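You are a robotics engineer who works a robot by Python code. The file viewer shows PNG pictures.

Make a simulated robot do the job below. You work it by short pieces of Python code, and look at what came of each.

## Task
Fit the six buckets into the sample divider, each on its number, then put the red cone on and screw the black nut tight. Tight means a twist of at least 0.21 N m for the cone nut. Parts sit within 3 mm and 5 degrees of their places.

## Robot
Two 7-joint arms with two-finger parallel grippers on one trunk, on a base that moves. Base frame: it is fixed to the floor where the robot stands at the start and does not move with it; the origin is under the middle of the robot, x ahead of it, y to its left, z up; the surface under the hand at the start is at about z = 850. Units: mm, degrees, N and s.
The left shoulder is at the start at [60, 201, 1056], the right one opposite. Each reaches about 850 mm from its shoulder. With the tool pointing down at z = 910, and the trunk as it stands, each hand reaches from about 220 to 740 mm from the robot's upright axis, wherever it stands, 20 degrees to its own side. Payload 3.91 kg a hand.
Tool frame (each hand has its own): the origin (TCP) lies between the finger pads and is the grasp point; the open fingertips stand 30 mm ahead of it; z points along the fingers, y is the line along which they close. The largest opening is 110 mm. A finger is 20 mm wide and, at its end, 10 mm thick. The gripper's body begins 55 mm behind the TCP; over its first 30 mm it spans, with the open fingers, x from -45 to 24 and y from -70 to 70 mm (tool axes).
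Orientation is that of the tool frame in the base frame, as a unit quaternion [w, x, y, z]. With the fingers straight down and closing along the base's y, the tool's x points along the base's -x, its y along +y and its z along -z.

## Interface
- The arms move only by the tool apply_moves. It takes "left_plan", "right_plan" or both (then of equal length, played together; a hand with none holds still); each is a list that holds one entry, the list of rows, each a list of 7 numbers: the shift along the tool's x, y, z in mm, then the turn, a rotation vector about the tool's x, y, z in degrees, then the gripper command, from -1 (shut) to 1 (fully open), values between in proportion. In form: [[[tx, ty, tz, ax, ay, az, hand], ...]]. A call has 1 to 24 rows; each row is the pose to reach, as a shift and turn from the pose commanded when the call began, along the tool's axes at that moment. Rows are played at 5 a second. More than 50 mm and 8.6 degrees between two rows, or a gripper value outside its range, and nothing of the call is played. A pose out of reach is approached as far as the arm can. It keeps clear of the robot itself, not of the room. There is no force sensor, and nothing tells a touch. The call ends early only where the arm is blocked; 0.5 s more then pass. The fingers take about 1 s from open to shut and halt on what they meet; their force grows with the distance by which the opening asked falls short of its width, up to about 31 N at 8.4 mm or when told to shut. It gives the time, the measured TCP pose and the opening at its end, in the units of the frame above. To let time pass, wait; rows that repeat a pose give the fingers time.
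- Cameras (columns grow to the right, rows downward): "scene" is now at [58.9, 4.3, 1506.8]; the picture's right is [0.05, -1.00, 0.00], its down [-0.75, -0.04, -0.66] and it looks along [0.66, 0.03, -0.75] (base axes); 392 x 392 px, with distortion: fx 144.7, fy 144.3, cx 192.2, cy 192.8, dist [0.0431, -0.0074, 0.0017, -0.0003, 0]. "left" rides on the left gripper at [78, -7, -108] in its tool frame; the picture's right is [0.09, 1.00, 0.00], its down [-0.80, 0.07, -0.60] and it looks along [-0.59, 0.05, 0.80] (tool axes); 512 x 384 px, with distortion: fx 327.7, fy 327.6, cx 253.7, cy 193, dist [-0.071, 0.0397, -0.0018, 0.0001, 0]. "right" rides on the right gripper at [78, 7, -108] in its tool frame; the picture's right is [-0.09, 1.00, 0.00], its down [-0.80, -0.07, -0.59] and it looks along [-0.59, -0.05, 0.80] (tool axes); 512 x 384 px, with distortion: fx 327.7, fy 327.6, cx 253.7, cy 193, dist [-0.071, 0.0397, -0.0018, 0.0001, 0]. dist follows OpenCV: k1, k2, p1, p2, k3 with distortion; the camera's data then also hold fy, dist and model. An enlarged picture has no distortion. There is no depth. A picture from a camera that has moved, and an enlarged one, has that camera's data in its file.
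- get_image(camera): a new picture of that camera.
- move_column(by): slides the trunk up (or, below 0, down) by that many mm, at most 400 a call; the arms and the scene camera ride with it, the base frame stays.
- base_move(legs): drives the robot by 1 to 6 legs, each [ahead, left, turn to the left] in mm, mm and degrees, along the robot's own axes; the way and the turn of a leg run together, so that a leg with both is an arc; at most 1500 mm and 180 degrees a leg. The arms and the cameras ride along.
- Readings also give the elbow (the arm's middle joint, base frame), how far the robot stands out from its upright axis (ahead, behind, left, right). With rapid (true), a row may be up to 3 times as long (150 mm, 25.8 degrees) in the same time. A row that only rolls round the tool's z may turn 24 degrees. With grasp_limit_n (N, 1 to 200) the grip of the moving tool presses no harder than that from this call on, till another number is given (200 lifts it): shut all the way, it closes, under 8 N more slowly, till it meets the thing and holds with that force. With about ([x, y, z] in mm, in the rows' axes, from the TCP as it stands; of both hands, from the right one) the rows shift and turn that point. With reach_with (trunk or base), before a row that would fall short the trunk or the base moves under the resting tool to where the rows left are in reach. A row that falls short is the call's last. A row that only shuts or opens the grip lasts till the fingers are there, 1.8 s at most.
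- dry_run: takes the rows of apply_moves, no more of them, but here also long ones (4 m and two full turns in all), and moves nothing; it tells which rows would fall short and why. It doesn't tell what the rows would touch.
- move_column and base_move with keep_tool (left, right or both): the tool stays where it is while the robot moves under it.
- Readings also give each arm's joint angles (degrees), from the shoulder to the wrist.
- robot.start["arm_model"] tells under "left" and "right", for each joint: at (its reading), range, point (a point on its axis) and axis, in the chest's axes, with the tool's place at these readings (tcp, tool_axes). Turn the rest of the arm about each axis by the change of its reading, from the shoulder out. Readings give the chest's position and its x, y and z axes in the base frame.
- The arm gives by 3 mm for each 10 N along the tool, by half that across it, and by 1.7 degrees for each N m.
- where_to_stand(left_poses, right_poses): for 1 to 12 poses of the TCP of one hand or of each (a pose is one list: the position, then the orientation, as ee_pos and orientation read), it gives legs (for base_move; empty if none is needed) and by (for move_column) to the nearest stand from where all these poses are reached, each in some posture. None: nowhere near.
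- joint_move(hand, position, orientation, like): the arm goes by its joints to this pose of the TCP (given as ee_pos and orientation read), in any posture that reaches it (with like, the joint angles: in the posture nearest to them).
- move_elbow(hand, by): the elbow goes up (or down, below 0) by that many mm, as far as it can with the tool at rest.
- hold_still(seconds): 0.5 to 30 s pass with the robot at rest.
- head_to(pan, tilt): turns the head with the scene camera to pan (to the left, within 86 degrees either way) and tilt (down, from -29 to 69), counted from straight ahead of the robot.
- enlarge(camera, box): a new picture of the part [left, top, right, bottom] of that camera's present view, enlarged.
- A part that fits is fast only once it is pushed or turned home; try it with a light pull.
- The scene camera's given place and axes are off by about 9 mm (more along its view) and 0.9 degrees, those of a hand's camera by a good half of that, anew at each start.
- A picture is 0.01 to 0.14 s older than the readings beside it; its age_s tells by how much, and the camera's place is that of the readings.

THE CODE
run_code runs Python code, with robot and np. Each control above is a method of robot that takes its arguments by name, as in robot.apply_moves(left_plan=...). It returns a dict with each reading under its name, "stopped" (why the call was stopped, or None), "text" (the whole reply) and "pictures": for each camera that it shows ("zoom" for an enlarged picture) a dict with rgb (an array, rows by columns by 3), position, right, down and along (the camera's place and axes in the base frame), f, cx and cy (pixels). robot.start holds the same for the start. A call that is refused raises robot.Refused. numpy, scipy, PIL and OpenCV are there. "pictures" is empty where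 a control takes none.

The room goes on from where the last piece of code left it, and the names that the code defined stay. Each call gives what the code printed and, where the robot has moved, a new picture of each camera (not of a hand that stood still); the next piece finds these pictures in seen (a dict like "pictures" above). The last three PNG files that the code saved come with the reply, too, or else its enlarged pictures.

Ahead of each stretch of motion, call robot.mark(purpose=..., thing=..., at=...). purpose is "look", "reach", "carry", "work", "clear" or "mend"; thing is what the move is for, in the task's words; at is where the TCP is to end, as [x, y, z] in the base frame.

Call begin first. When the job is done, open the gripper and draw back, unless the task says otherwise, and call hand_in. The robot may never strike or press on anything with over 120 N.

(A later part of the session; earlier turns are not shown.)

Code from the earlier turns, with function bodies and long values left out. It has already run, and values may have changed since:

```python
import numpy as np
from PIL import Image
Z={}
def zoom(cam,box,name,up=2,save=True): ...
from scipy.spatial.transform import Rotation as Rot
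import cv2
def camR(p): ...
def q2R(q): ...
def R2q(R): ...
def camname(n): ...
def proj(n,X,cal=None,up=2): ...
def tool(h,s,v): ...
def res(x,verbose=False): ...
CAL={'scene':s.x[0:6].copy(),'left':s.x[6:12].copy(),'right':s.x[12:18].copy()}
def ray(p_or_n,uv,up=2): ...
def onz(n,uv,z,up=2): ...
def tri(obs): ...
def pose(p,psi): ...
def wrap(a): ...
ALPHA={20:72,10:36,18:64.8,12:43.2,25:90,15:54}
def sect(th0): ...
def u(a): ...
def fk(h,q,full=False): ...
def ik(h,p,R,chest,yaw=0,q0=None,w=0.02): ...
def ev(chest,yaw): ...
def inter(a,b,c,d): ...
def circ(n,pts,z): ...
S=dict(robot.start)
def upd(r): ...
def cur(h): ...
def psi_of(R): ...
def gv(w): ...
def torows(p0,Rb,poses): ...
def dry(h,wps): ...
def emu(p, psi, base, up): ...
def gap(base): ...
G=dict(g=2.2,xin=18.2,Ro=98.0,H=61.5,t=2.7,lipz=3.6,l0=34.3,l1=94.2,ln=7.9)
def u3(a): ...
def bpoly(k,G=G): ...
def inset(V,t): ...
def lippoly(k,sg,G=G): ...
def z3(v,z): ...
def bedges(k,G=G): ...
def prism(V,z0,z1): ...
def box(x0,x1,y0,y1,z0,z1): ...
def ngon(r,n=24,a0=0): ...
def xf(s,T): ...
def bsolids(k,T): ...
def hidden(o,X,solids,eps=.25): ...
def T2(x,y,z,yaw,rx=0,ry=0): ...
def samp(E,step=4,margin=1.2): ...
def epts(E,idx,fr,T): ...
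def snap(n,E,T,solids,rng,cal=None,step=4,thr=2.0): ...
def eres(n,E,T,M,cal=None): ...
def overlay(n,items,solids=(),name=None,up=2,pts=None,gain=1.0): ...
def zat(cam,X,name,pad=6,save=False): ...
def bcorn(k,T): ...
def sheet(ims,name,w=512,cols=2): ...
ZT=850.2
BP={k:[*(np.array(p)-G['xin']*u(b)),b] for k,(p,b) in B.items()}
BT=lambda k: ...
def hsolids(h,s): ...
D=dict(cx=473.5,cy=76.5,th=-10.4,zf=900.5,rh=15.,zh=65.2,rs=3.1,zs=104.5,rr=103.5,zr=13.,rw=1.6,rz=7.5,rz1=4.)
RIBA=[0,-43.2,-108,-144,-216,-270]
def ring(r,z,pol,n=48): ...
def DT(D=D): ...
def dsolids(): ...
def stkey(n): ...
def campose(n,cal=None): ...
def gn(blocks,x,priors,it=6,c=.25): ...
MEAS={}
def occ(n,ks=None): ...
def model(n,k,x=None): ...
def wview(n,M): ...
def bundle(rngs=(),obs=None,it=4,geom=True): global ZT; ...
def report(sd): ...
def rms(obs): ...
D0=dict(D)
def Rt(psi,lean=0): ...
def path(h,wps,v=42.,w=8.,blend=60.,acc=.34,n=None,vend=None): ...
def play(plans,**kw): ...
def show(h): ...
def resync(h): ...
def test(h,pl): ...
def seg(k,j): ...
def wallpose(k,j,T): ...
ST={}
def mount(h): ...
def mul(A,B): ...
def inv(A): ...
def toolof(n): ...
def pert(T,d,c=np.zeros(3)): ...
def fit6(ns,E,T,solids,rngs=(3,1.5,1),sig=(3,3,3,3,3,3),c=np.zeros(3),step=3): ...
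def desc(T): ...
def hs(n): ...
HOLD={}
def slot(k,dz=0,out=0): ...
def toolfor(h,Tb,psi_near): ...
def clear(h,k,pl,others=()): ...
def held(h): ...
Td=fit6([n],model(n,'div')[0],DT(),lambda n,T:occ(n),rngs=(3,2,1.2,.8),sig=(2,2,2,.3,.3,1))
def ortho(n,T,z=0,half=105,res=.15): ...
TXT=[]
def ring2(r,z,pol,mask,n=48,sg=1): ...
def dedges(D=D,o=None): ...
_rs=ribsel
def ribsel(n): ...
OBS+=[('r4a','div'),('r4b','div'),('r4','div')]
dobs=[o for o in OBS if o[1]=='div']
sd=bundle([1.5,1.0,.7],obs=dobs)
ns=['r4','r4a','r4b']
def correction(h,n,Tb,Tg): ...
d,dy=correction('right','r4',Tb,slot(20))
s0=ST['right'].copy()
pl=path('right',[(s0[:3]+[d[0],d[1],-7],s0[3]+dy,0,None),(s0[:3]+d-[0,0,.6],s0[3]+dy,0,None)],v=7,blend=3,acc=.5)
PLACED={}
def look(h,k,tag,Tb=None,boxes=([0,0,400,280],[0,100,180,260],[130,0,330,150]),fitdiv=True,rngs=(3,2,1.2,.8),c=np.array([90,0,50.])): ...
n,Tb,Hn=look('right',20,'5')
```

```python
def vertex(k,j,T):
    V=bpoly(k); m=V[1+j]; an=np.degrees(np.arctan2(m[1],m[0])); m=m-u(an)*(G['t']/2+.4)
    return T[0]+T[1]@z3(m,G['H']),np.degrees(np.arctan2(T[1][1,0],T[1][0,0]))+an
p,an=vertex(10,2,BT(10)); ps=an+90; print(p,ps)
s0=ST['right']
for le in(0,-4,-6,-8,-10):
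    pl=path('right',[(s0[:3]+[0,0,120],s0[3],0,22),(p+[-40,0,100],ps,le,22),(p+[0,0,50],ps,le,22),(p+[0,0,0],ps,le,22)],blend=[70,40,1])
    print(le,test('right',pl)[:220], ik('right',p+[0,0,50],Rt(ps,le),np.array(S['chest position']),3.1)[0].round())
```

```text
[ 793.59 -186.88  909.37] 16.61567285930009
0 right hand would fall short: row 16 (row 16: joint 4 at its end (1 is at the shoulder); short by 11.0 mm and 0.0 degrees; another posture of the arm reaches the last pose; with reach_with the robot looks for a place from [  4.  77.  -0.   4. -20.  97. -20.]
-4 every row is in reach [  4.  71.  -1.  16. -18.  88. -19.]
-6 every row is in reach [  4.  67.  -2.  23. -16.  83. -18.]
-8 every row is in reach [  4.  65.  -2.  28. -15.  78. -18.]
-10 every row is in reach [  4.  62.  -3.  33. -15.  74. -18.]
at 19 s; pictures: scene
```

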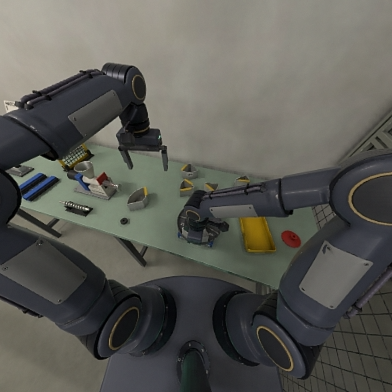

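```python
def release(h,thing,press=1.2,wd=22,up=70):
    s0=ST[h].copy(); a=s0.copy(); a[2]-=press; b=a.copy(); b[5]=gv(wd)
    robot.mark(purpose='clear',thing=thing,at=[float(v) for v in s0[:3]+[0,0,up]])
    ST[h]=b; pl=path(h,[(s0[:3]+[0,0,up],s0[3],s0[4],None)],v=30); ST[h]=s0
    return play({h:np.vstack([a,b,pl])})
r=release('right','20% bucket')
HOLD.pop('right')
def seated(h,k,tag,boxes=([0,0,400,280],[40,30,300,230])):
    "fit with the bucket free of the hand"
    n,Tb,Hn=look(h,k,tag,Tb=slot(k),boxes=boxes,rngs=(2.5,1.5,1,.7)); return n,Tb
def bedges(k,G=G,_b=bedges,top=False):
    E=_b(k,G)
    return [(e[0],e[0],e[2],e[3]) if (TOPONLY and max(e[0][2],e[1][2])<1) else e for e in E]
TOPONLY=True
n,Tb=seated('right',20,'6'); TOPONLY=False
```

```text
right t 20.8 cmd [ 375.48   84.06 1030.04   84.51    0.     -0.6 ] meas-cmd [-0.88  0.24  1.26] rot [-0.01 -0.16  0.14] w 22.6 q [-32.7, 22.2, 17.6, 112.3, -21.8, 64.0, -19.0] chest [78.4, 62.9, 1055.6]
fit [ 0.14 -0.99 -1.52 -0.31  0.24  0.05] sd [0.08 0.1  0.4  0.21 0.32 0.09] [('r6_0', 163, 0.09), ('r6_1', 162, 0.09)]
station [-0.    0.77 -1.   -0.15 -0.06  0.01] sd [0.3  0.32 0.22 0.07 0.06 0.05] [(286, 0.08), (197, 0.05)]
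in slot frame: pos [-0.39  0.58 -0.24] yaw 0.00 tilt(z axis, deg) [-0.14 -0.2 ] middle [-0.39  0.59 -0.08]
at 21 s; pictures: scene, right, a.png
```

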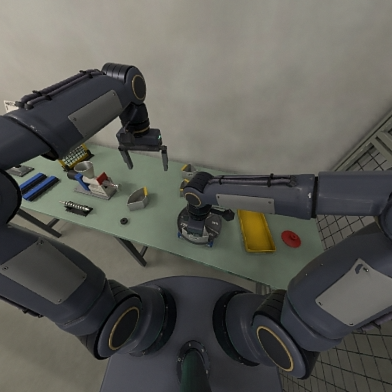

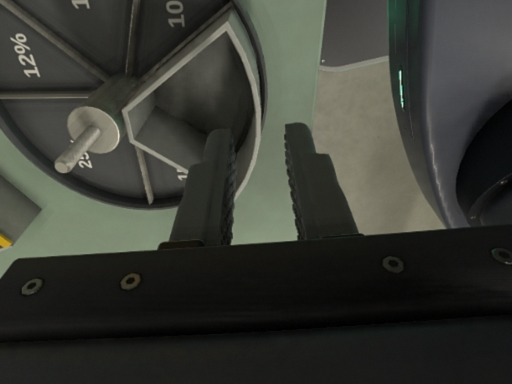

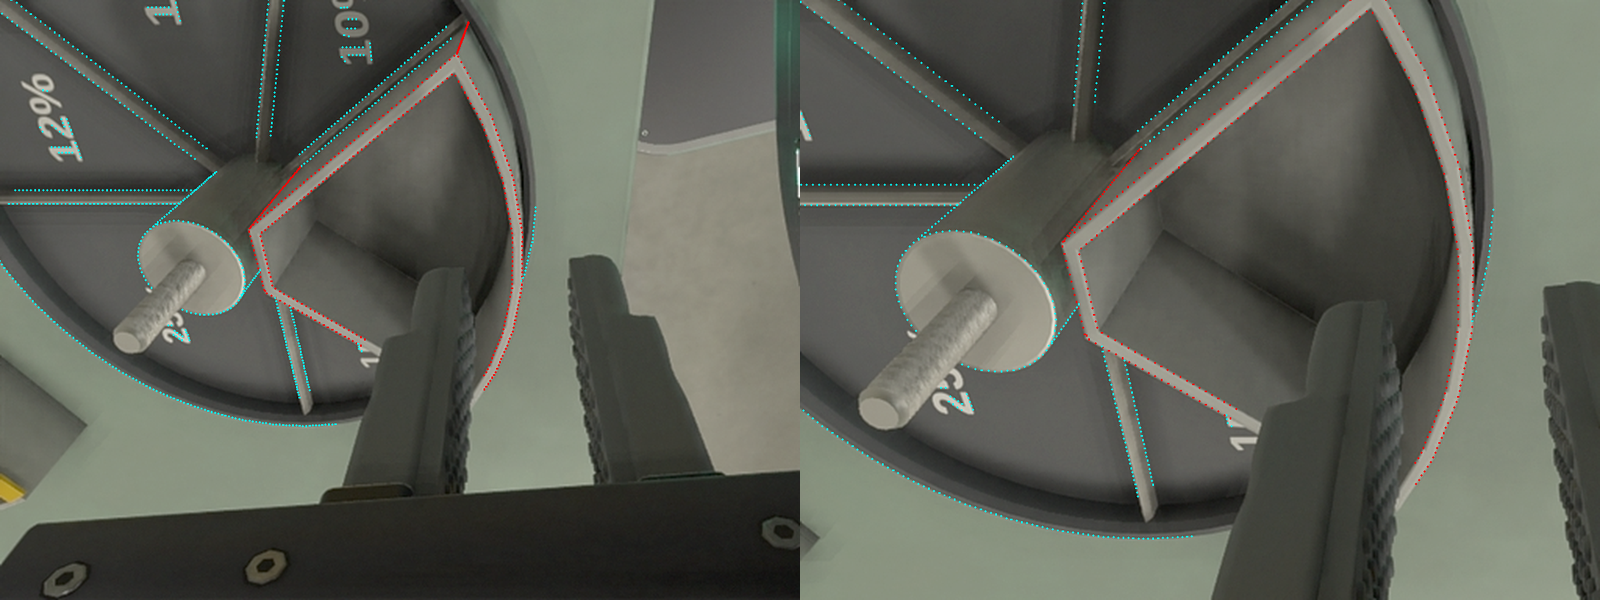

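```python
PLACED[20]=T2(*Tb[0][:2],D['zf'],np.degrees(np.arctan2(Tb[1][1,0],Tb[1][0,0])))
OBS+=[('r5_0','div'),('r5_1','div'),('r6_0','div'),('r6_1','div')]
sd=bundle(it=3); report(sd)
le=-7
p,an=vertex(10,2,BT(10)); ps=an+90; p=p-1.8*u3(ps); s0=ST['right']
pl=path('right',[(s0[:3]+[50,-40,45],s0[3]-8,0,20),(p+[-35,5,110],ps,le,20),(p+[0,0,52],ps,le,20)],blend=[40,60])
print(len(pl),test('right',pl))
robot.mark(purpose='reach',thing='10% bucket',at=[float(a) for a in p+[0,0,2]])
r=play({'right':pl})
def tablelook(h,k,tag,others):
    n=f'{h[0]}{tag}_{k}'; zat(h,bcorn(k,BT(k)),n,pad=12); Z[n]['occ']=[s_ for j in others for s_ in bsolids(j,BT(j))]+bsolids(k,BT(k))
    OBS.append((n,k)); sd=bundle([2.5,1.2],obs=OBS[-1:],it=3); rms(OBS[-1:]); print('station',CAL[stkey(n)],'cal',CAL[h],np.array(BP[k]),sd[k],'ZT',ZT)
    overlay(n,[(*model(n,k),'red')],occ(n),'a',gain=1.3); return n
n=tablelook('right',10,'7',[12,18,15])
print('tool',desc(toolof(n)),psi_of(toolof(n)[1]),vertex(10,2,BT(10)))
```

```text
scene [-11.44   0.59   4.01  -1.14   0.34  -0.8 ] [0.74 0.78 0.88 0.09 0.1  0.1 ]
left [-2.16 -4.66 -1.45  0.51  0.04 -0.46] [0.31 0.48 0.77 0.08 0.09 0.09]
right [-3.33  3.8   6.44  0.11  0.18  0.44] [0.22 0.44 0.72 0.06 0.07 0.07]
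ZT 849.05 [0.84] fing [-0.41  0.86 -0.26]
{'g': 2.39, 'xin': 18.07, 'Ro': 98.11, 'H': 60.19, 't': 2.95, 'lipz': 3.97, 'l0': 34.19, 'l1': 94.07, 'ln': 8.25}
{'cx': 471.37, 'cy': 76.27, 'th': -10.71, 'zf': 899.97, 'rh': 15.0, 'zh': 64.95, 'rs': 3.0, 'zs': 105.04, 'rr': 103.04, 'zr': 11.67, 'rw': 1.53, 'rz': 8.9, 'rz1': 5.94, 'rb': -4.0, 'ri': 101.3} [0.34] [0.28] [0.8]
20 [ 791.27 -331.51  140.45] [0.61 0.56 0.11]
10 [766.12 -94.76 -73.38] [0.47 0.51 0.13]
18 [ 897.94  175.2  -171.59] [0.53 0.62 0.1 ]
12 [ 728.56   82.92 -111.24] [0.41 0.46 0.09]
25 [560.21 352.56  69.15] [0.51 0.42 0.1 ]
15 [678.99 105.52  82.51] [0.4  0.41 0.09]
15 every row is in reach
right t 25.0 cmd [ 791.91 -187.49  961.24   16.62   -7.     -0.64] meas-cmd [0.59 0.79 2.36] rot [ 0.01 -0.07  0.32] w 20.5 q [3.5, 64.2, -4.1, 27.6, -14.2, 79.7, -18.5] chest [79.6, 62.0, 1055.9]
r7_10 10 130 0.12 | 
station [ 0.62 -1.73  0.74  0.03  0.01 -0.06] cal [-3.28  3.69  6.29  0.07  0.17  0.42] [766.35 -94.86 -73.38] [0.43 0.43 0.1 ] ZT 849.4946742628935
tool pos [ 793.05 -187.57  962.4 ] yaw -163.15 tilt(z axis, deg) [6.66 1.99] 16.850022808098785 (array([ 793.88, -187.1 ,  909.67]), np.float64(-73.37987250696884))
at 25 s; pictures: scene, right, a.png
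```

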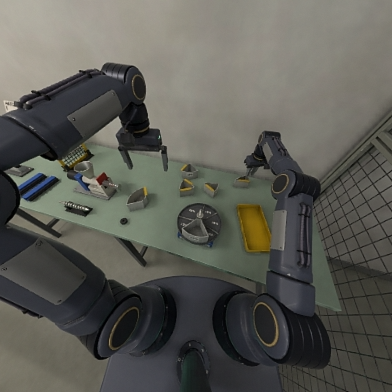

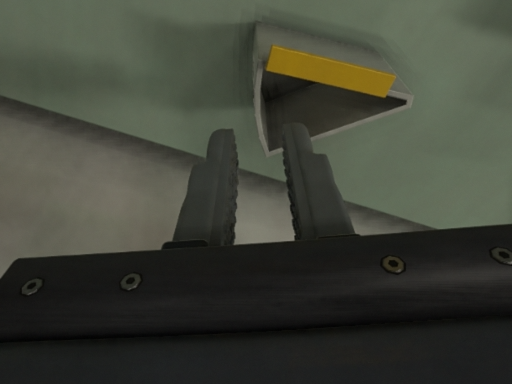

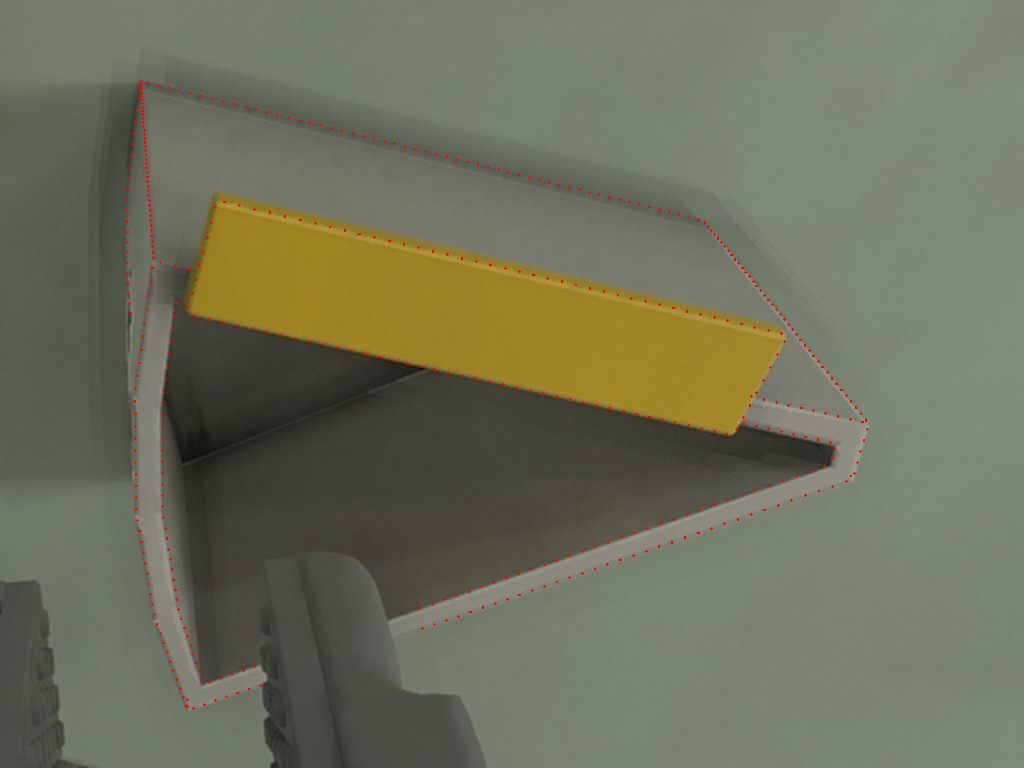

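```python
def grab(h,n,target,ps,wd=None,v=22):
    Tt=toolof(n); s0=ST[h]; d=target-Tt[0]; dy=wrap(ps-psi_of(Tt[1])); print('move',d,dy)
    pl=path(h,[(s0[:3]+[d[0],d[1],d[2]*.35],s0[3]+dy,s0[4],wd),(s0[:3]+d,s0[3]+dy,s0[4],wd)],v=v,blend=8)
    pl=np.vstack([pl,pl[-1:],pl[-1:]]); pl[-1,5]=-1
    return play({h:pl})
p,an=vertex(10,2,BT(10)); ps=an+90
r=grab('right',n,p-1.8*u3(ps)+[0,0,3],ps)
def inhand(h,k,tag,boxes):
    ns=[]
    for i,b in enumerate(boxes):
        n=f'{h[0]}{tag}_{i}'; zoom(h,list(b),n,save=False)['S']=dict(S); ns.append(n)
    T=fit6(ns,bedges(k),BT(k),lambda n,T:hs(n)+bsolids(k,T),rngs=(4,3,3,2,1.2,.8),c=np.array([90,0,50.]),sig=(3,3,2,1.5,1.5,3))
    print(desc(T),'|',desc(BT(k))); HOLD[h]=mul(inv(toolof(ns[0])),T)
    sheet([overlay(n,[(bedges(k),T,'red')],hs(n)+bsolids(k,T),False,gain=1.3) for n in ns],'a',900)
inhand('right',10,'8',[[200,40,500,265]])
```

```text
move [ -0.9   -0.04 -49.73] -0.2298953150676084
right t 27.1 cmd [ 791.01 -187.53  911.51   16.39   -7.     -1.  ] meas-cmd [ 0.19 -0.17  1.79] rot [0.02 0.05 0.09] w 3.4 q [4.9, 65.9, -4.3, 32.9, -14.2, 72.6, -17.6] chest [79.6, 62.1, 1055.9]
fit [ 0.94 -2.    0.66  2.72 -1.21  1.46] sd [0.11 0.09 0.17 0.15 0.07 0.1 ] [('r8_0', 156, 0.11)]
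pos [766.09 -95.25 853.73] yaw -71.88 tilt(z axis, deg) [-1.18 -2.73] | pos [766.35 -94.86 849.49] yaw -73.38 tilt(z axis, deg) [0. 0.]
at 27 s; pictures: scene, right, a.png
```

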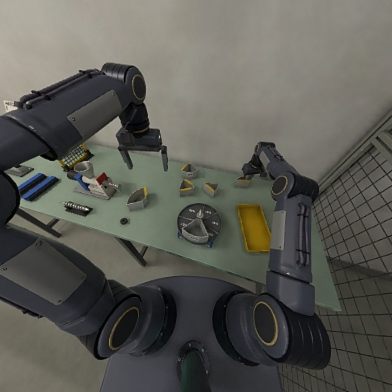

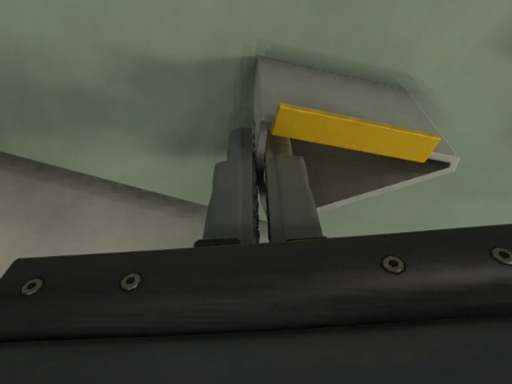

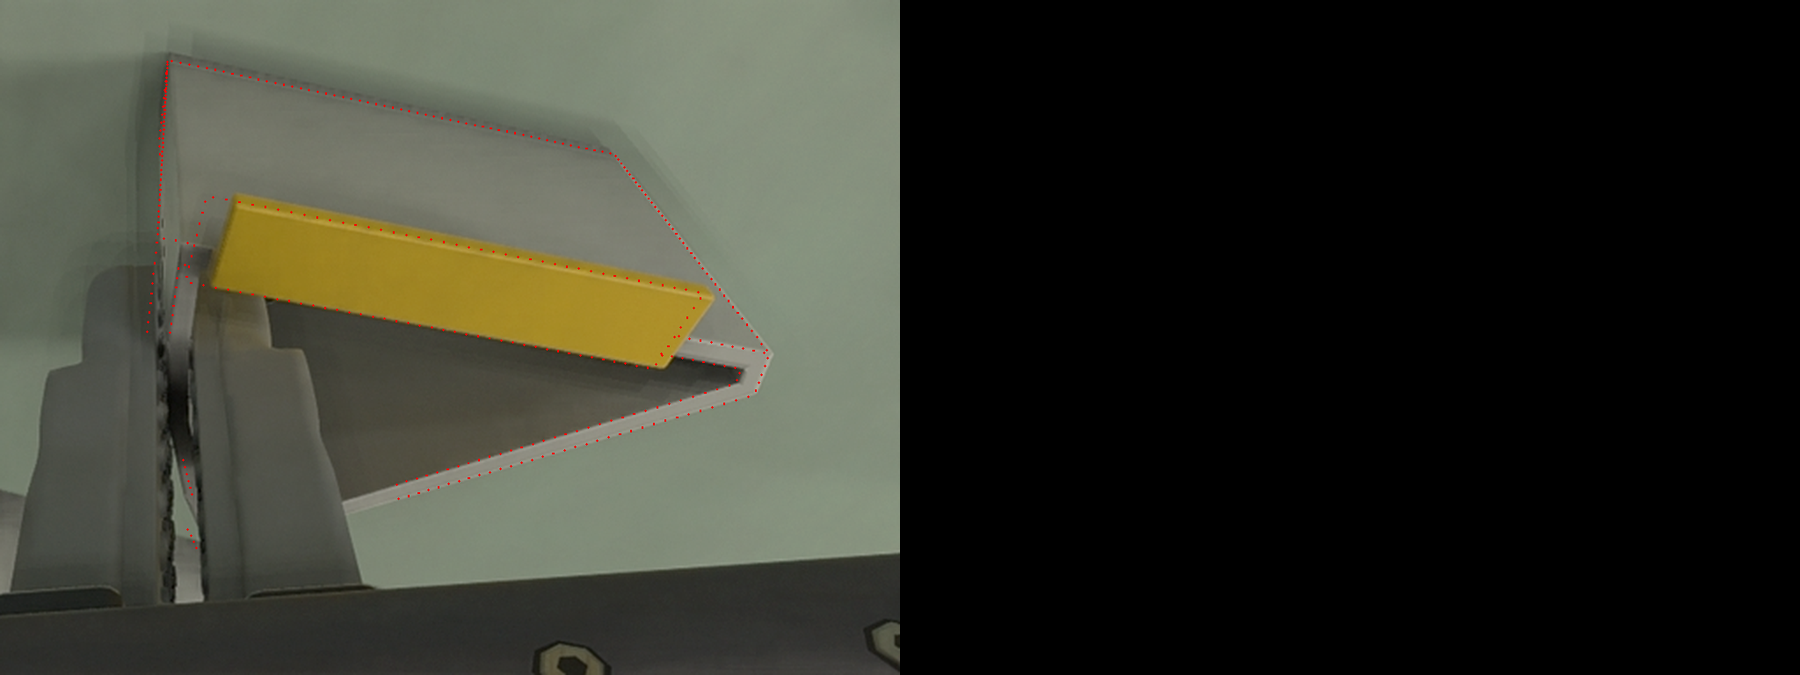

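```python
def fit6(ns,E,T,solids,rngs=(2,1.2,.8),sig=(2,2,2,1,1,2),c=np.zeros(3),step=3,starts=10,spread=(1,1,.7,.4,.4,1.5)):
    T0=T; rs=np.random.RandomState(1); best=None
    for i in range(starts):
        d=np.zeros(6) if i==0 else (rs.randn(6)*spread if i<starts*.6 else best[1]+rs.randn(6)*np.array(spread)*.4); T=pert(T0,d,c)
        for rng in ((1.2,1.2,.8,.6) if i else (1.2,1.2,1.2,.8,.6)):
            Ms={n:snap(n,E,T,solids(n,T),rng,step=step) for n in ns}; x={'d':d}
            bl=[(['d'],lambda x,n=n:eres(n,E,pert(T0,x['d'],c),Ms[n]),wview(n,Ms[n]),2 if camname(n)=='scene' else 1.2) for n in ns if len(Ms[n])>3]
            sd=gn(bl,x,{'d':(0,np.array(sig,float))},4); d=x['d']; T=pert(T0,d,c)
        sc=sum((1/(1+(eres(n,E,T,Ms[n])/.25)**2)).sum() for n in ns)
        if best is None or sc>best[0]: best=(sc,d,T,Ms,sd)
    sc,d,T,Ms,sd=best
    print('fit',d,'sd',sd['d'],'score',round(sc),[(n,len(Ms[n]),round(float(np.median(np.abs(eres(n,E,T,Ms[n])))),2)) for n in ns if len(Ms[n])])
    return T
def inhand(h,k,tag,boxes):
    ns=[]
    for i,b in enumerate(boxes):
        n=f'{h[0]}{tag}_{i}'; zoom(h,list(b),n,save=False)['S']=dict(S); ns.append(n)
    T=fit6(ns,bedges(k),BT(k),lambda n,T:hs(n)+bsolids(k,T),c=np.array([90,0,50.]),starts=16)
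    print(desc(T),'|',desc(BT(k))); HOLD[h]=mul(inv(toolof(ns[0])),T)
    sheet([overlay(n,[(bedges(k),T,'red')],hs(n)+bsolids(k,T),False,gain=1.3) for n in ns],'a',1000,len(ns))
inhand('right',10,'8',[[200,40,500,265]])
```

```text
fit [ 1.02  0.14  0.52  0.08 -0.9   0.22] sd [0.11 0.09 0.17 0.12 0.07 0.09] score 132 [('r8_0', 166, 0.08)]
pos [767.82 -94.74 849.74] yaw -73.16 tilt(z axis, deg) [-0.9  -0.09] | pos [766.35 -94.86 849.49] yaw -73.38 tilt(z axis, deg) [0. 0.]
at 27 s; pictures: a.png
```

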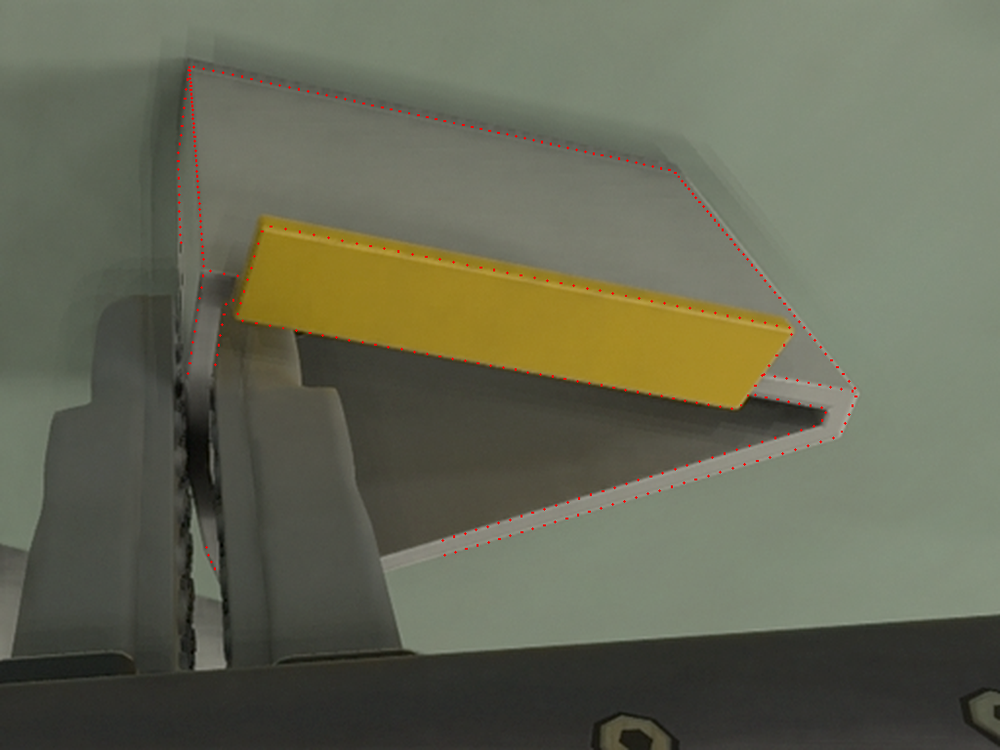

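```python
T=fit6(['r8_0'],bedges(10),BT(10),lambda n,T:hs(n)+bsolids(10,T),c=np.array([90,0,50.]),sig=(2,2,1,.05,.05,2),starts=8); HOLD['right']=mul(inv(toolof('r8_0')),T)
def off(k,dz,out,side):
    T=slot(k,dz); return T[0]+T[1]@[out,side,0],T[1]
BIAS={'right':np.array([.2,.2,1.4]),'left':np.zeros(3)}
tp,ps=toolfor('right',off(10,24,3,3),-46); tp=tp-BIAS['right']; print(tp,ps)
s0=ST['right']; p0=s0[:3]
pl=path('right',[(p0+[-12,0,95],s0[3],-7,None),([tp[0]+2,tp[1]-10,1085],ps,-7,None),(tp,ps,-7,None)],blend=[70,50],v=40)
cl=clear('right',10,pl,[(20,PLACED[20]),(12,BT(12))]); tt=test('right',pl); print(len(pl),cl,tt)
assert min(cl.values())>4.5 and tt.startswith('every')
robot.mark(purpose='carry',thing='10% bucket',at=[float(a) for a in toolfor('right',slot(10),-46)[0]])
r=play({'right':pl})
src=None
def look(h,k,tag,Tb=None,boxes=([0,0,400,280],[0,100,180,260],[130,0,330,150]),c=np.array([90,0,50.]),sig=(2,2,2,1,1,2),starts=8):
    ns=[]
    for i,b in enumerate(boxes):
        n=f'{h[0]}{tag}_{i}'; zoom(h,list(b),n,save=False)['S']=dict(S); ns.append(n)
    sk=stkey(ns[0]); CAL[sk]=np.zeros(6); free=Tb is not None
    Tb=Tb or mul(toolof(ns[0]),HOLD[h]); oth=[s_ for j,T in PLACED.items() if j!=k for s_ in bsolids(j,T)]
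    for n in ns: Z[n]['occ']=bsolids(k,Tb)+oth
    sd=station(ns,k)
    Tb=Tb if free else mul(toolof(ns[0]),HOLD[h])
    Tb=fit6(ns,bedges(k),Tb,lambda n,T:hs(n)+bsolids(k,T)+oth+dsolids()+dish(),c=c,sig=sig,starts=starts); Hn=mul(inv(toolof(ns[0])),Tb)
    for n in ns: Z[n]['occ']=bsolids(k,Tb)+oth
    if h in HOLD: print('slip',Hn[0]+Hn[1]@c-HOLD[h][0]-HOLD[h][1]@c,np.degrees(Rot.from_matrix(Hn[1]@HOLD[h][1].T).as_rotvec()))
    Tr=mul(inv(slot(k)),Tb); print('in slot frame:',desc(Tr),'middle',Tr[0]+Tr[1]@[70,0,0]-[70,0,0],'top',Tr[0]+Tr[1]@[70,0,60]-[70,0,60])
    sheet([overlay(n,[(bedges(k),Tb,'red'),(*model(n,'div'),'cyan')]+[(bedges(j),T,'lime') for j,T in PLACED.items() if j!=k],occ(n)+dish(),False,gain=1.4) for n in ns],'a',900)
    return ns[0],Tb,Hn
def dish():
    T=DT(); o=[xf(prism(ngon(103),-20,-.3),T)]
    for a in RIBA: o.append(xf(box(15,99,-1.2,1.2,0,7),mul(T,T2(0,0,0,a))))
    for a in range(0,360,15): o.append(xf(box(99.5,102.3,-13.5,13.5,0,11),mul(T,T2(0,0,0,a))))
    return o
def station(ns,k=None,extra=()):
    sk=stkey(ns[0]); rs=np.random.RandomState(2); best=None; sg=np.array([.9]*3+[.15]*3); ds=dish()
    for i in range(5):
        CAL[sk]=np.zeros(6) if i==0 else rs.randn(6)*sg*.8
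        for rng in (1.8,1.2,.7):
            x=dict(CAL); bl=[]
            for n in ns:
                so=occ(n)
                for E,T,w,s2 in [(*model(n,'div'),1,[])]+[(bedges(j),T,.5,ds) for j,T in PLACED.items() if j!=k]:
                    M=snap(n,E,T,so+s2,rng,step=3)
                    if len(M)>3: bl.append(([sk],lambda x,n=n,M=M,E=E,T=T:eres(n,E,T,M,x),w*wview(n,M),1.2))
            sd=gn(bl,x,{sk:(0,sg)},4); CAL[sk]=x[sk]
        rr=np.concatenate([b[1](x) for b in bl]); sc=(1/(1+(rr/.25)**2)).sum()
        if best is None or sc>best[0]: best=(sc,CAL[sk].copy(),sd[sk],len(rr),np.median(np.abs(rr)))
    CAL[sk]=best[1]; print('station',best[1],'sd',best[2],'n',best[3],'med',round(best[4],2))
    for n in ns: MEAS[n,'div']=snap(n,*model(n,'div'),occ(n),.7,step=3)
n,Tb,Hn=look('right',10,'9',boxes=([130,0,512,280],[300,60,512,240]))
```

```text
fit [ 0.34 -0.12  0.81 -0.01  0.02  0.06] sd [0.1  0.08 0.13 0.05 0.04 0.08] score 129 [('r8_0', 161, 0.08)]
[399.27   7.68 986.06] -46.94923171160849
17 {'hub': 6.4, 'stud': 17.3, 'dish': 11.0, '20_0': 8.2, '12_0': 53.5, '12_1': 52.3} every row is in reach
right t 31.1 cmd [399.27   7.68 986.06 -46.95  -7.    -1.  ] meas-cmd [1.63 0.12 0.64] rot [-0.06 -0.22  0.09] w 3.4 q [-48.0, 19.6, -12.1, 122.3, -24.4, 52.7, 102.7] chest [77.7, 62.3, 1055.9]
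station [ 1.41 -2.01  0.26 -0.06 -0.03  0.05] sd [0.14 0.11 0.14 0.04 0.04 0.05] n 300 med 0.13
fit [-0.55 -0.04  0.49 -0.24  0.09  0.28] sd [0.12 0.08 0.13 0.09 0.13 0.09] score 200 [('r9_0', 133, 0.07), ('r9_1', 97, 0.05)]
slip [ 0.28 -0.43 -0.53] [ 0.2  -0.11 -0.31]
in slot frame: pos [ 1.79  2.51 22.66] yaw 0.32 tilt(z axis, deg) [-0.14 -0.49] middle [ 1.79  2.9  22.83] top [ 1.64  2.39 22.83]
at 31 s; pictures: scene, right, a.png
```

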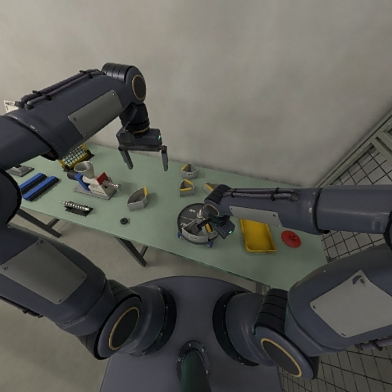

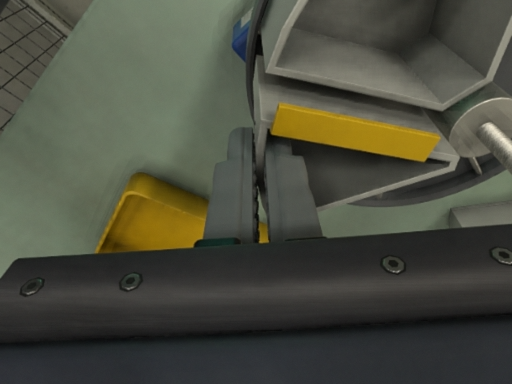

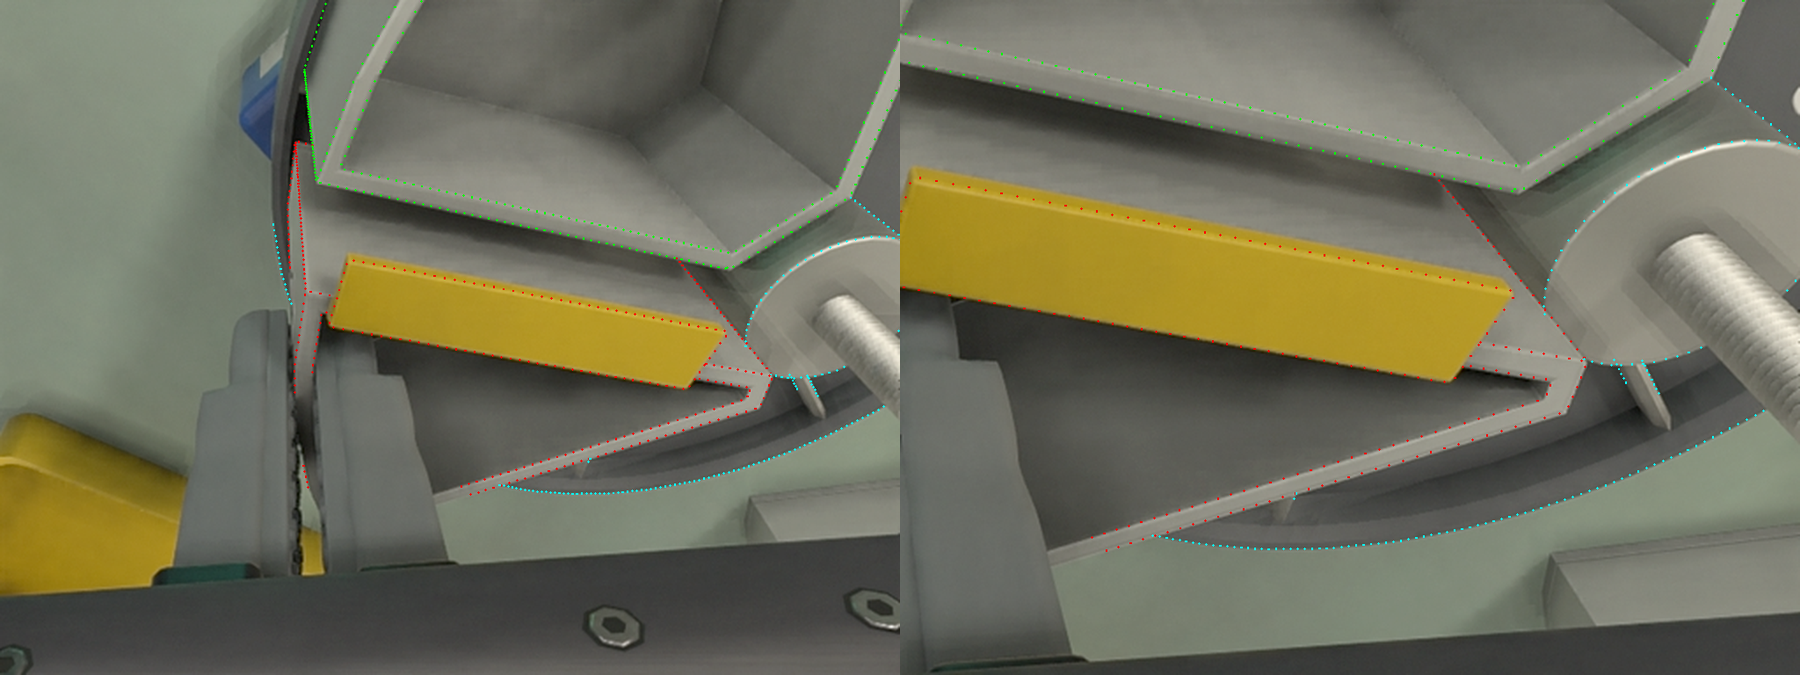

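```python
def lower(h,k,n,Tb,Hn,over=.6,first=7):
    HOLD[h]=Hn; d,dy=correction(h,n,Tb,slot(k)); print('move',d,dy); s0=ST[h].copy()
    pl=path(h,[(s0[:3]+[d[0],d[1],-first],s0[3]+dy,s0[4],None),(s0[:3]+d-[0,0,over],s0[3]+dy,s0[4],None)],v=7 if d[2]>-40 else 12,blend=3,acc=.5)
    return play({h:pl})
r=lower('right',10,n,Tb,Hn)
n,Tb,Hn=look('right',10,'10',boxes=([130,0,512,280],[300,60,512,240]))
```

```text
move [ -0.78   3.45 -22.83] -0.3191728719784237
right t 32.3 cmd [398.5   11.13 962.62 -47.27  -7.    -1.  ] meas-cmd [ 0.1  -0.43  1.28] rot [-0.1  -0.09 -0.11] w 3.4 q [-47.8, 22.8, -12.5, 123.9, -25.2, 48.1, 104.7] chest [77.8, 62.4, 1055.9]
station [ 2.16 -0.99  0.24 -0.02  0.08 -0.14] sd [0.1  0.1  0.15 0.03 0.04 0.04] n 286 med 0.1
fit [ 0.05 -0.18 -0.03 -0.09 -0.18  0.07] sd [0.12 0.09 0.13 0.13 0.13 0.09] score 187 [('r10_0', 129, 0.06), ('r10_1', 88, 0.04)]
slip [-0.16 -0.08  0.05] [-0.08 -0.18 -0.06]
in slot frame: pos [0.84 0.42 1.07] yaw 0.05 tilt(z axis, deg) [-0.13 -0.62] middle [0.84 0.48 1.23] top [ 0.7  -0.17  1.23]
at 32 s; pictures: scene, right, a.png
```

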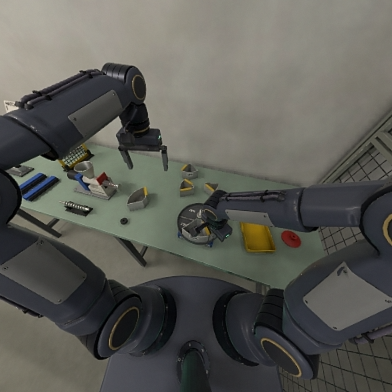

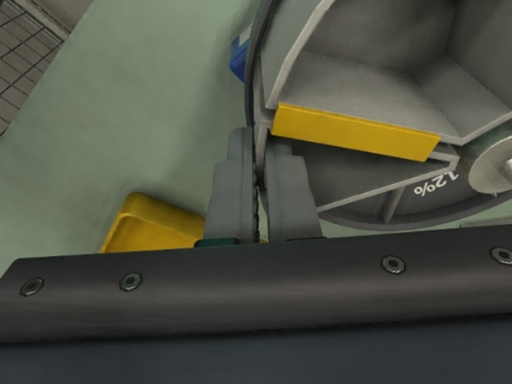

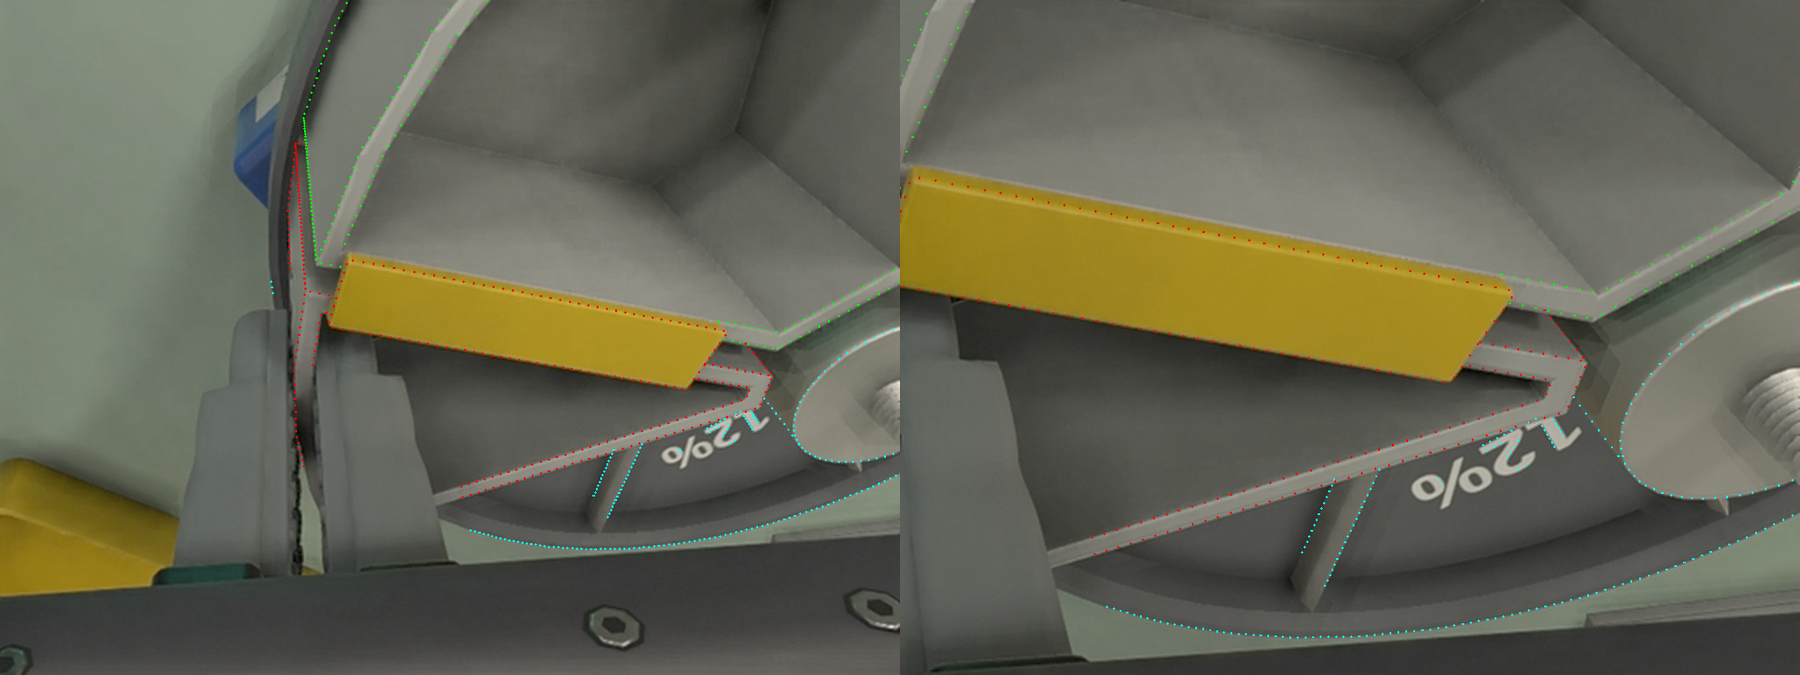

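```python
r=release('right','10% bucket',press=2.2,wd=18)
HOLD.pop('right')
def seated(h,k,tag,boxes):
    n,Tb,Hn=look(h,k,tag,Tb=slot(k),boxes=boxes,sig=(1.5,1.5,2,1.5,1.5,1.5),starts=5)
    PLACED[k]=T2(*(Tb[0]+Tb[1]@[0,0,60])[:2],D['zf'],np.degrees(np.arctan2(Tb[1][1,0],Tb[1][0,0]))); return n,Tb
n,Tb=seated('right',10,'11',([130,0,512,280],[220,0,460,180]))
```

```text
right t 35.1 cmd [ 398.5    11.13 1032.62  -47.27   -7.     -0.67] meas-cmd [2.3  0.97 0.88] rot [-0.1  -0.09 -0.11] w 18.4 q [-49.8, 14.9, -10.8, 117.2, -22.4, 62.9, 101.5] chest [77.6, 62.3, 1055.9]
station [ 0.26 -1.3  -1.8  -0.04  0.03  0.01] sd [0.17 0.17 0.14 0.05 0.03 0.05] n 425 med 0.08
fit [-0.83 -0.17 -0.24 -0.06 -0.14 -0.11] sd [0.1  0.1  0.2  0.18 0.16 0.08] score 255 [('r11_0', 136, 0.07), ('r11_1', 155, 0.05)]
in slot frame: pos [ 0.67 -0.15 -0.15] yaw -0.11 tilt(z axis, deg) [ 0.06 -0.14] middle [ 0.67 -0.28 -0.22] top [ 0.73 -0.43 -0.22]
at 35 s; pictures: scene, right, a.png
```

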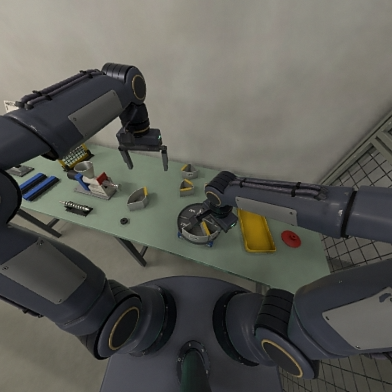

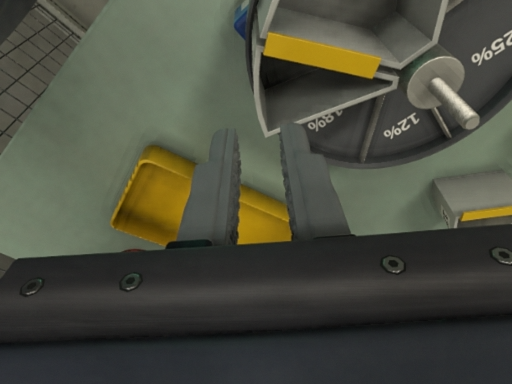

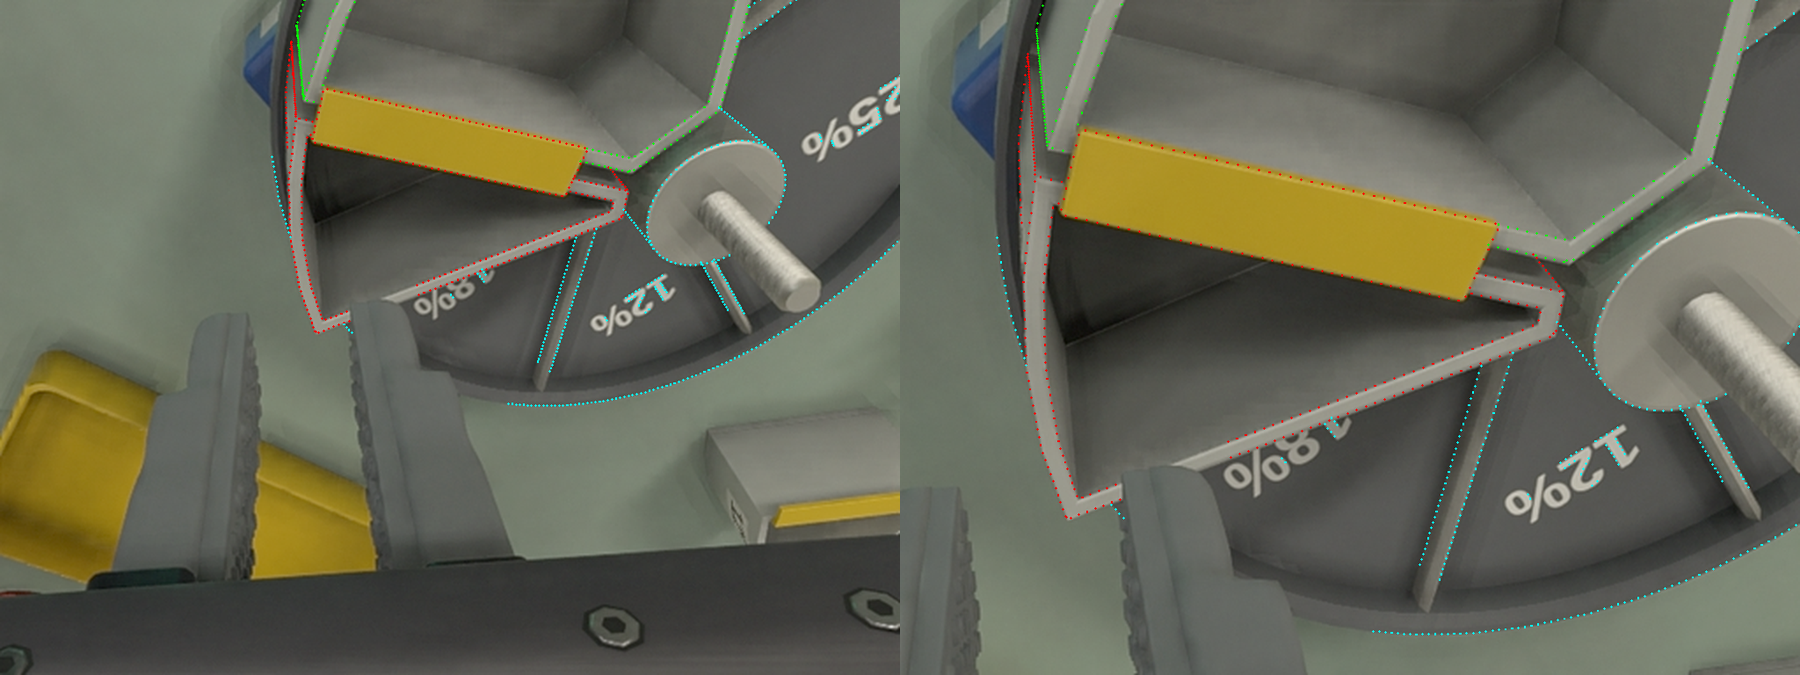

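```python
for n_ in('s_low','s_right'): Z[n_]['S']=dict(robot.start)
uv=lambda P_:(round(float(P_[:2]@u(-10.8))),round(float(P_[:2]@u(79.2))))
print('table end v',uv(np.array([225.5,-431.6])),uv(np.array([772.7,-539])))
for z in(0,50,100): print('foot rail',z,[uv(onz('s_right',q,z)) for q in [(283,540),(283,620),(297,548),(297,640)]])
print(S['right_elbow'],uv(np.array(S['right_elbow'])),S['stands out'],S['robot x, y, heading'])
zoom('scene',[262,110,392,330],'s_f2')['S']=dict(S)
Image.fromarray(Z['s_right']['rgb']).resize((784,784),Image.LANCZOS).save('s_right.png')
base=np.array(S['chest position'][:2]); 
for hd in(-8,-12,-15,-18):
    Rz=Rot.from_euler('z',hd-3.1,degrees=True).as_matrix()[:2,:2]
    ch=np.array(S['chest position'])
    p,an=wallpose(18,3,BT(18))
    print(hd,'gap',round(gap(np.array([*base,hd])),1),'elbow',uv(base+Rz@(np.array(S['right_elbow'][:2])-base)),ik('left',p+[0,0,52],Rt(an+90),ch,hd)[0].round(),ik('right',[468,-349,950],Rt(-20),ch,hd)[0].round())
```

```text
table end v (302, -382) (860, -385)
foot rail 0 [(591, -461), (409, -458), (580, -495), (376, -489)]
foot rail 50 [(573, -445), (397, -442), (562, -478), (365, -471)]
foot rail 100 [(555, -429), (385, -426), (545, -461), (355, -454)]
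[205.6, -183.1, 1388.7] (236, -141) [489.0, 287.0, 357.0, 324.0] [78.7, 60.5, 3.0]
-8 gap 51.0 elbow (191, -170) [ -4.  79.  -0.   4. -20.  97. -67.] [  2.  25. -18.  98. -15.  53.   2.]
-12 gap 52.2 elbow (174, -179) [ -0.  72.  -1.  15. -19.  93. -65.] [ -1.  28. -16.  96. -15.  54.   4.]
-15 gap 50.8 elbow (160, -184) [  2.  66.  -2.  25. -18.  88. -64.] [ -3.  30. -14.  93. -16.  55.   5.]
-18 gap 49.9 elbow (147, -189) [  5.  62.  -3.  32. -17.  84. -64.] [ -5.  33. -12.  91. -16.  56.   5.]
at 35 s; pictures: s_f2.png, s_right.png
```

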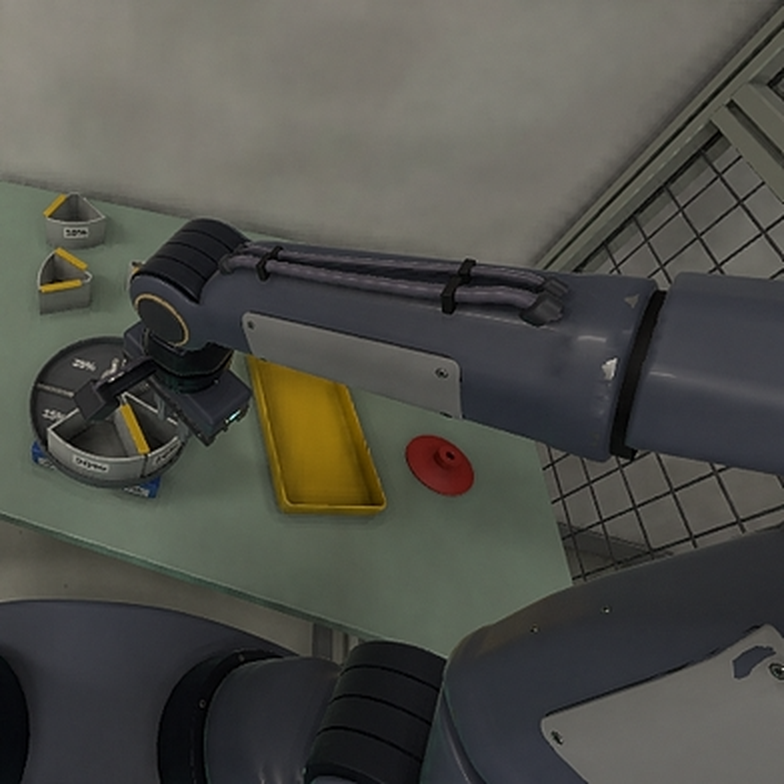

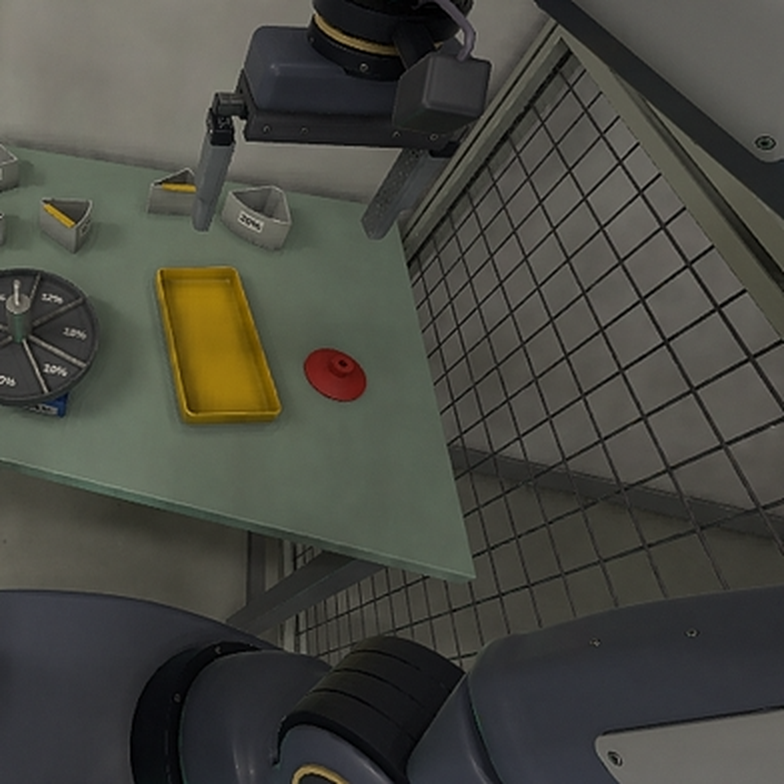

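```python
OBS+=[('r9_0','div'),('r10_0','div'),('r11_0','div'),('r11_1','div')]
p,an=wallpose(18,3,BT(18))
robot.mark(purpose='reach',thing='18% bucket',at=[float(a) for a in p+[0,0,2]])
S_old=dict(S)
r=upd(robot.base_move(legs=[[0,0,-19]])); print(r['text'])
```

```text
clock: 36.6
left_ee_pos: [552.0, 117.6, 1200.5]
left_orientation: [-0.001, 0.138, 0.99, 0.0]
left_width: 110.1
left_joint angles: [-19.5, 15.8, 0.6, 74.5, -19.1, 96.5, 19.1]
left_elbow: [291.9, 296.6, 1372.8]
right_ee_pos: [366.4, -90.8, 1033.6]
right_orientation: [0.052, 0.546, 0.836, -0.035]
right_width: 18.4
right_joint angles: [-49.8, 14.9, -10.8, 117.3, -22.4, 62.9, 101.5]
right_elbow: [120.5, -209.5, 1386.7]
trunk travel left (down, up): [-500.0, 90.0]
robot x, y, heading: [80.0, 62.6, -15.7]
stands out: [489.0, 287.0, 357.0, 324.0]
chest position: [77.7, 62.0, 1055.9]
chest axes: [[0.9621, -0.2728, -0.0013], [0.2728, 0.9621, -0.0004], [0.0014, 0.0, 1.0]]
head pan, tilt: [2.7, 48.5]
at 37 s; pictures: scene, right, left
```

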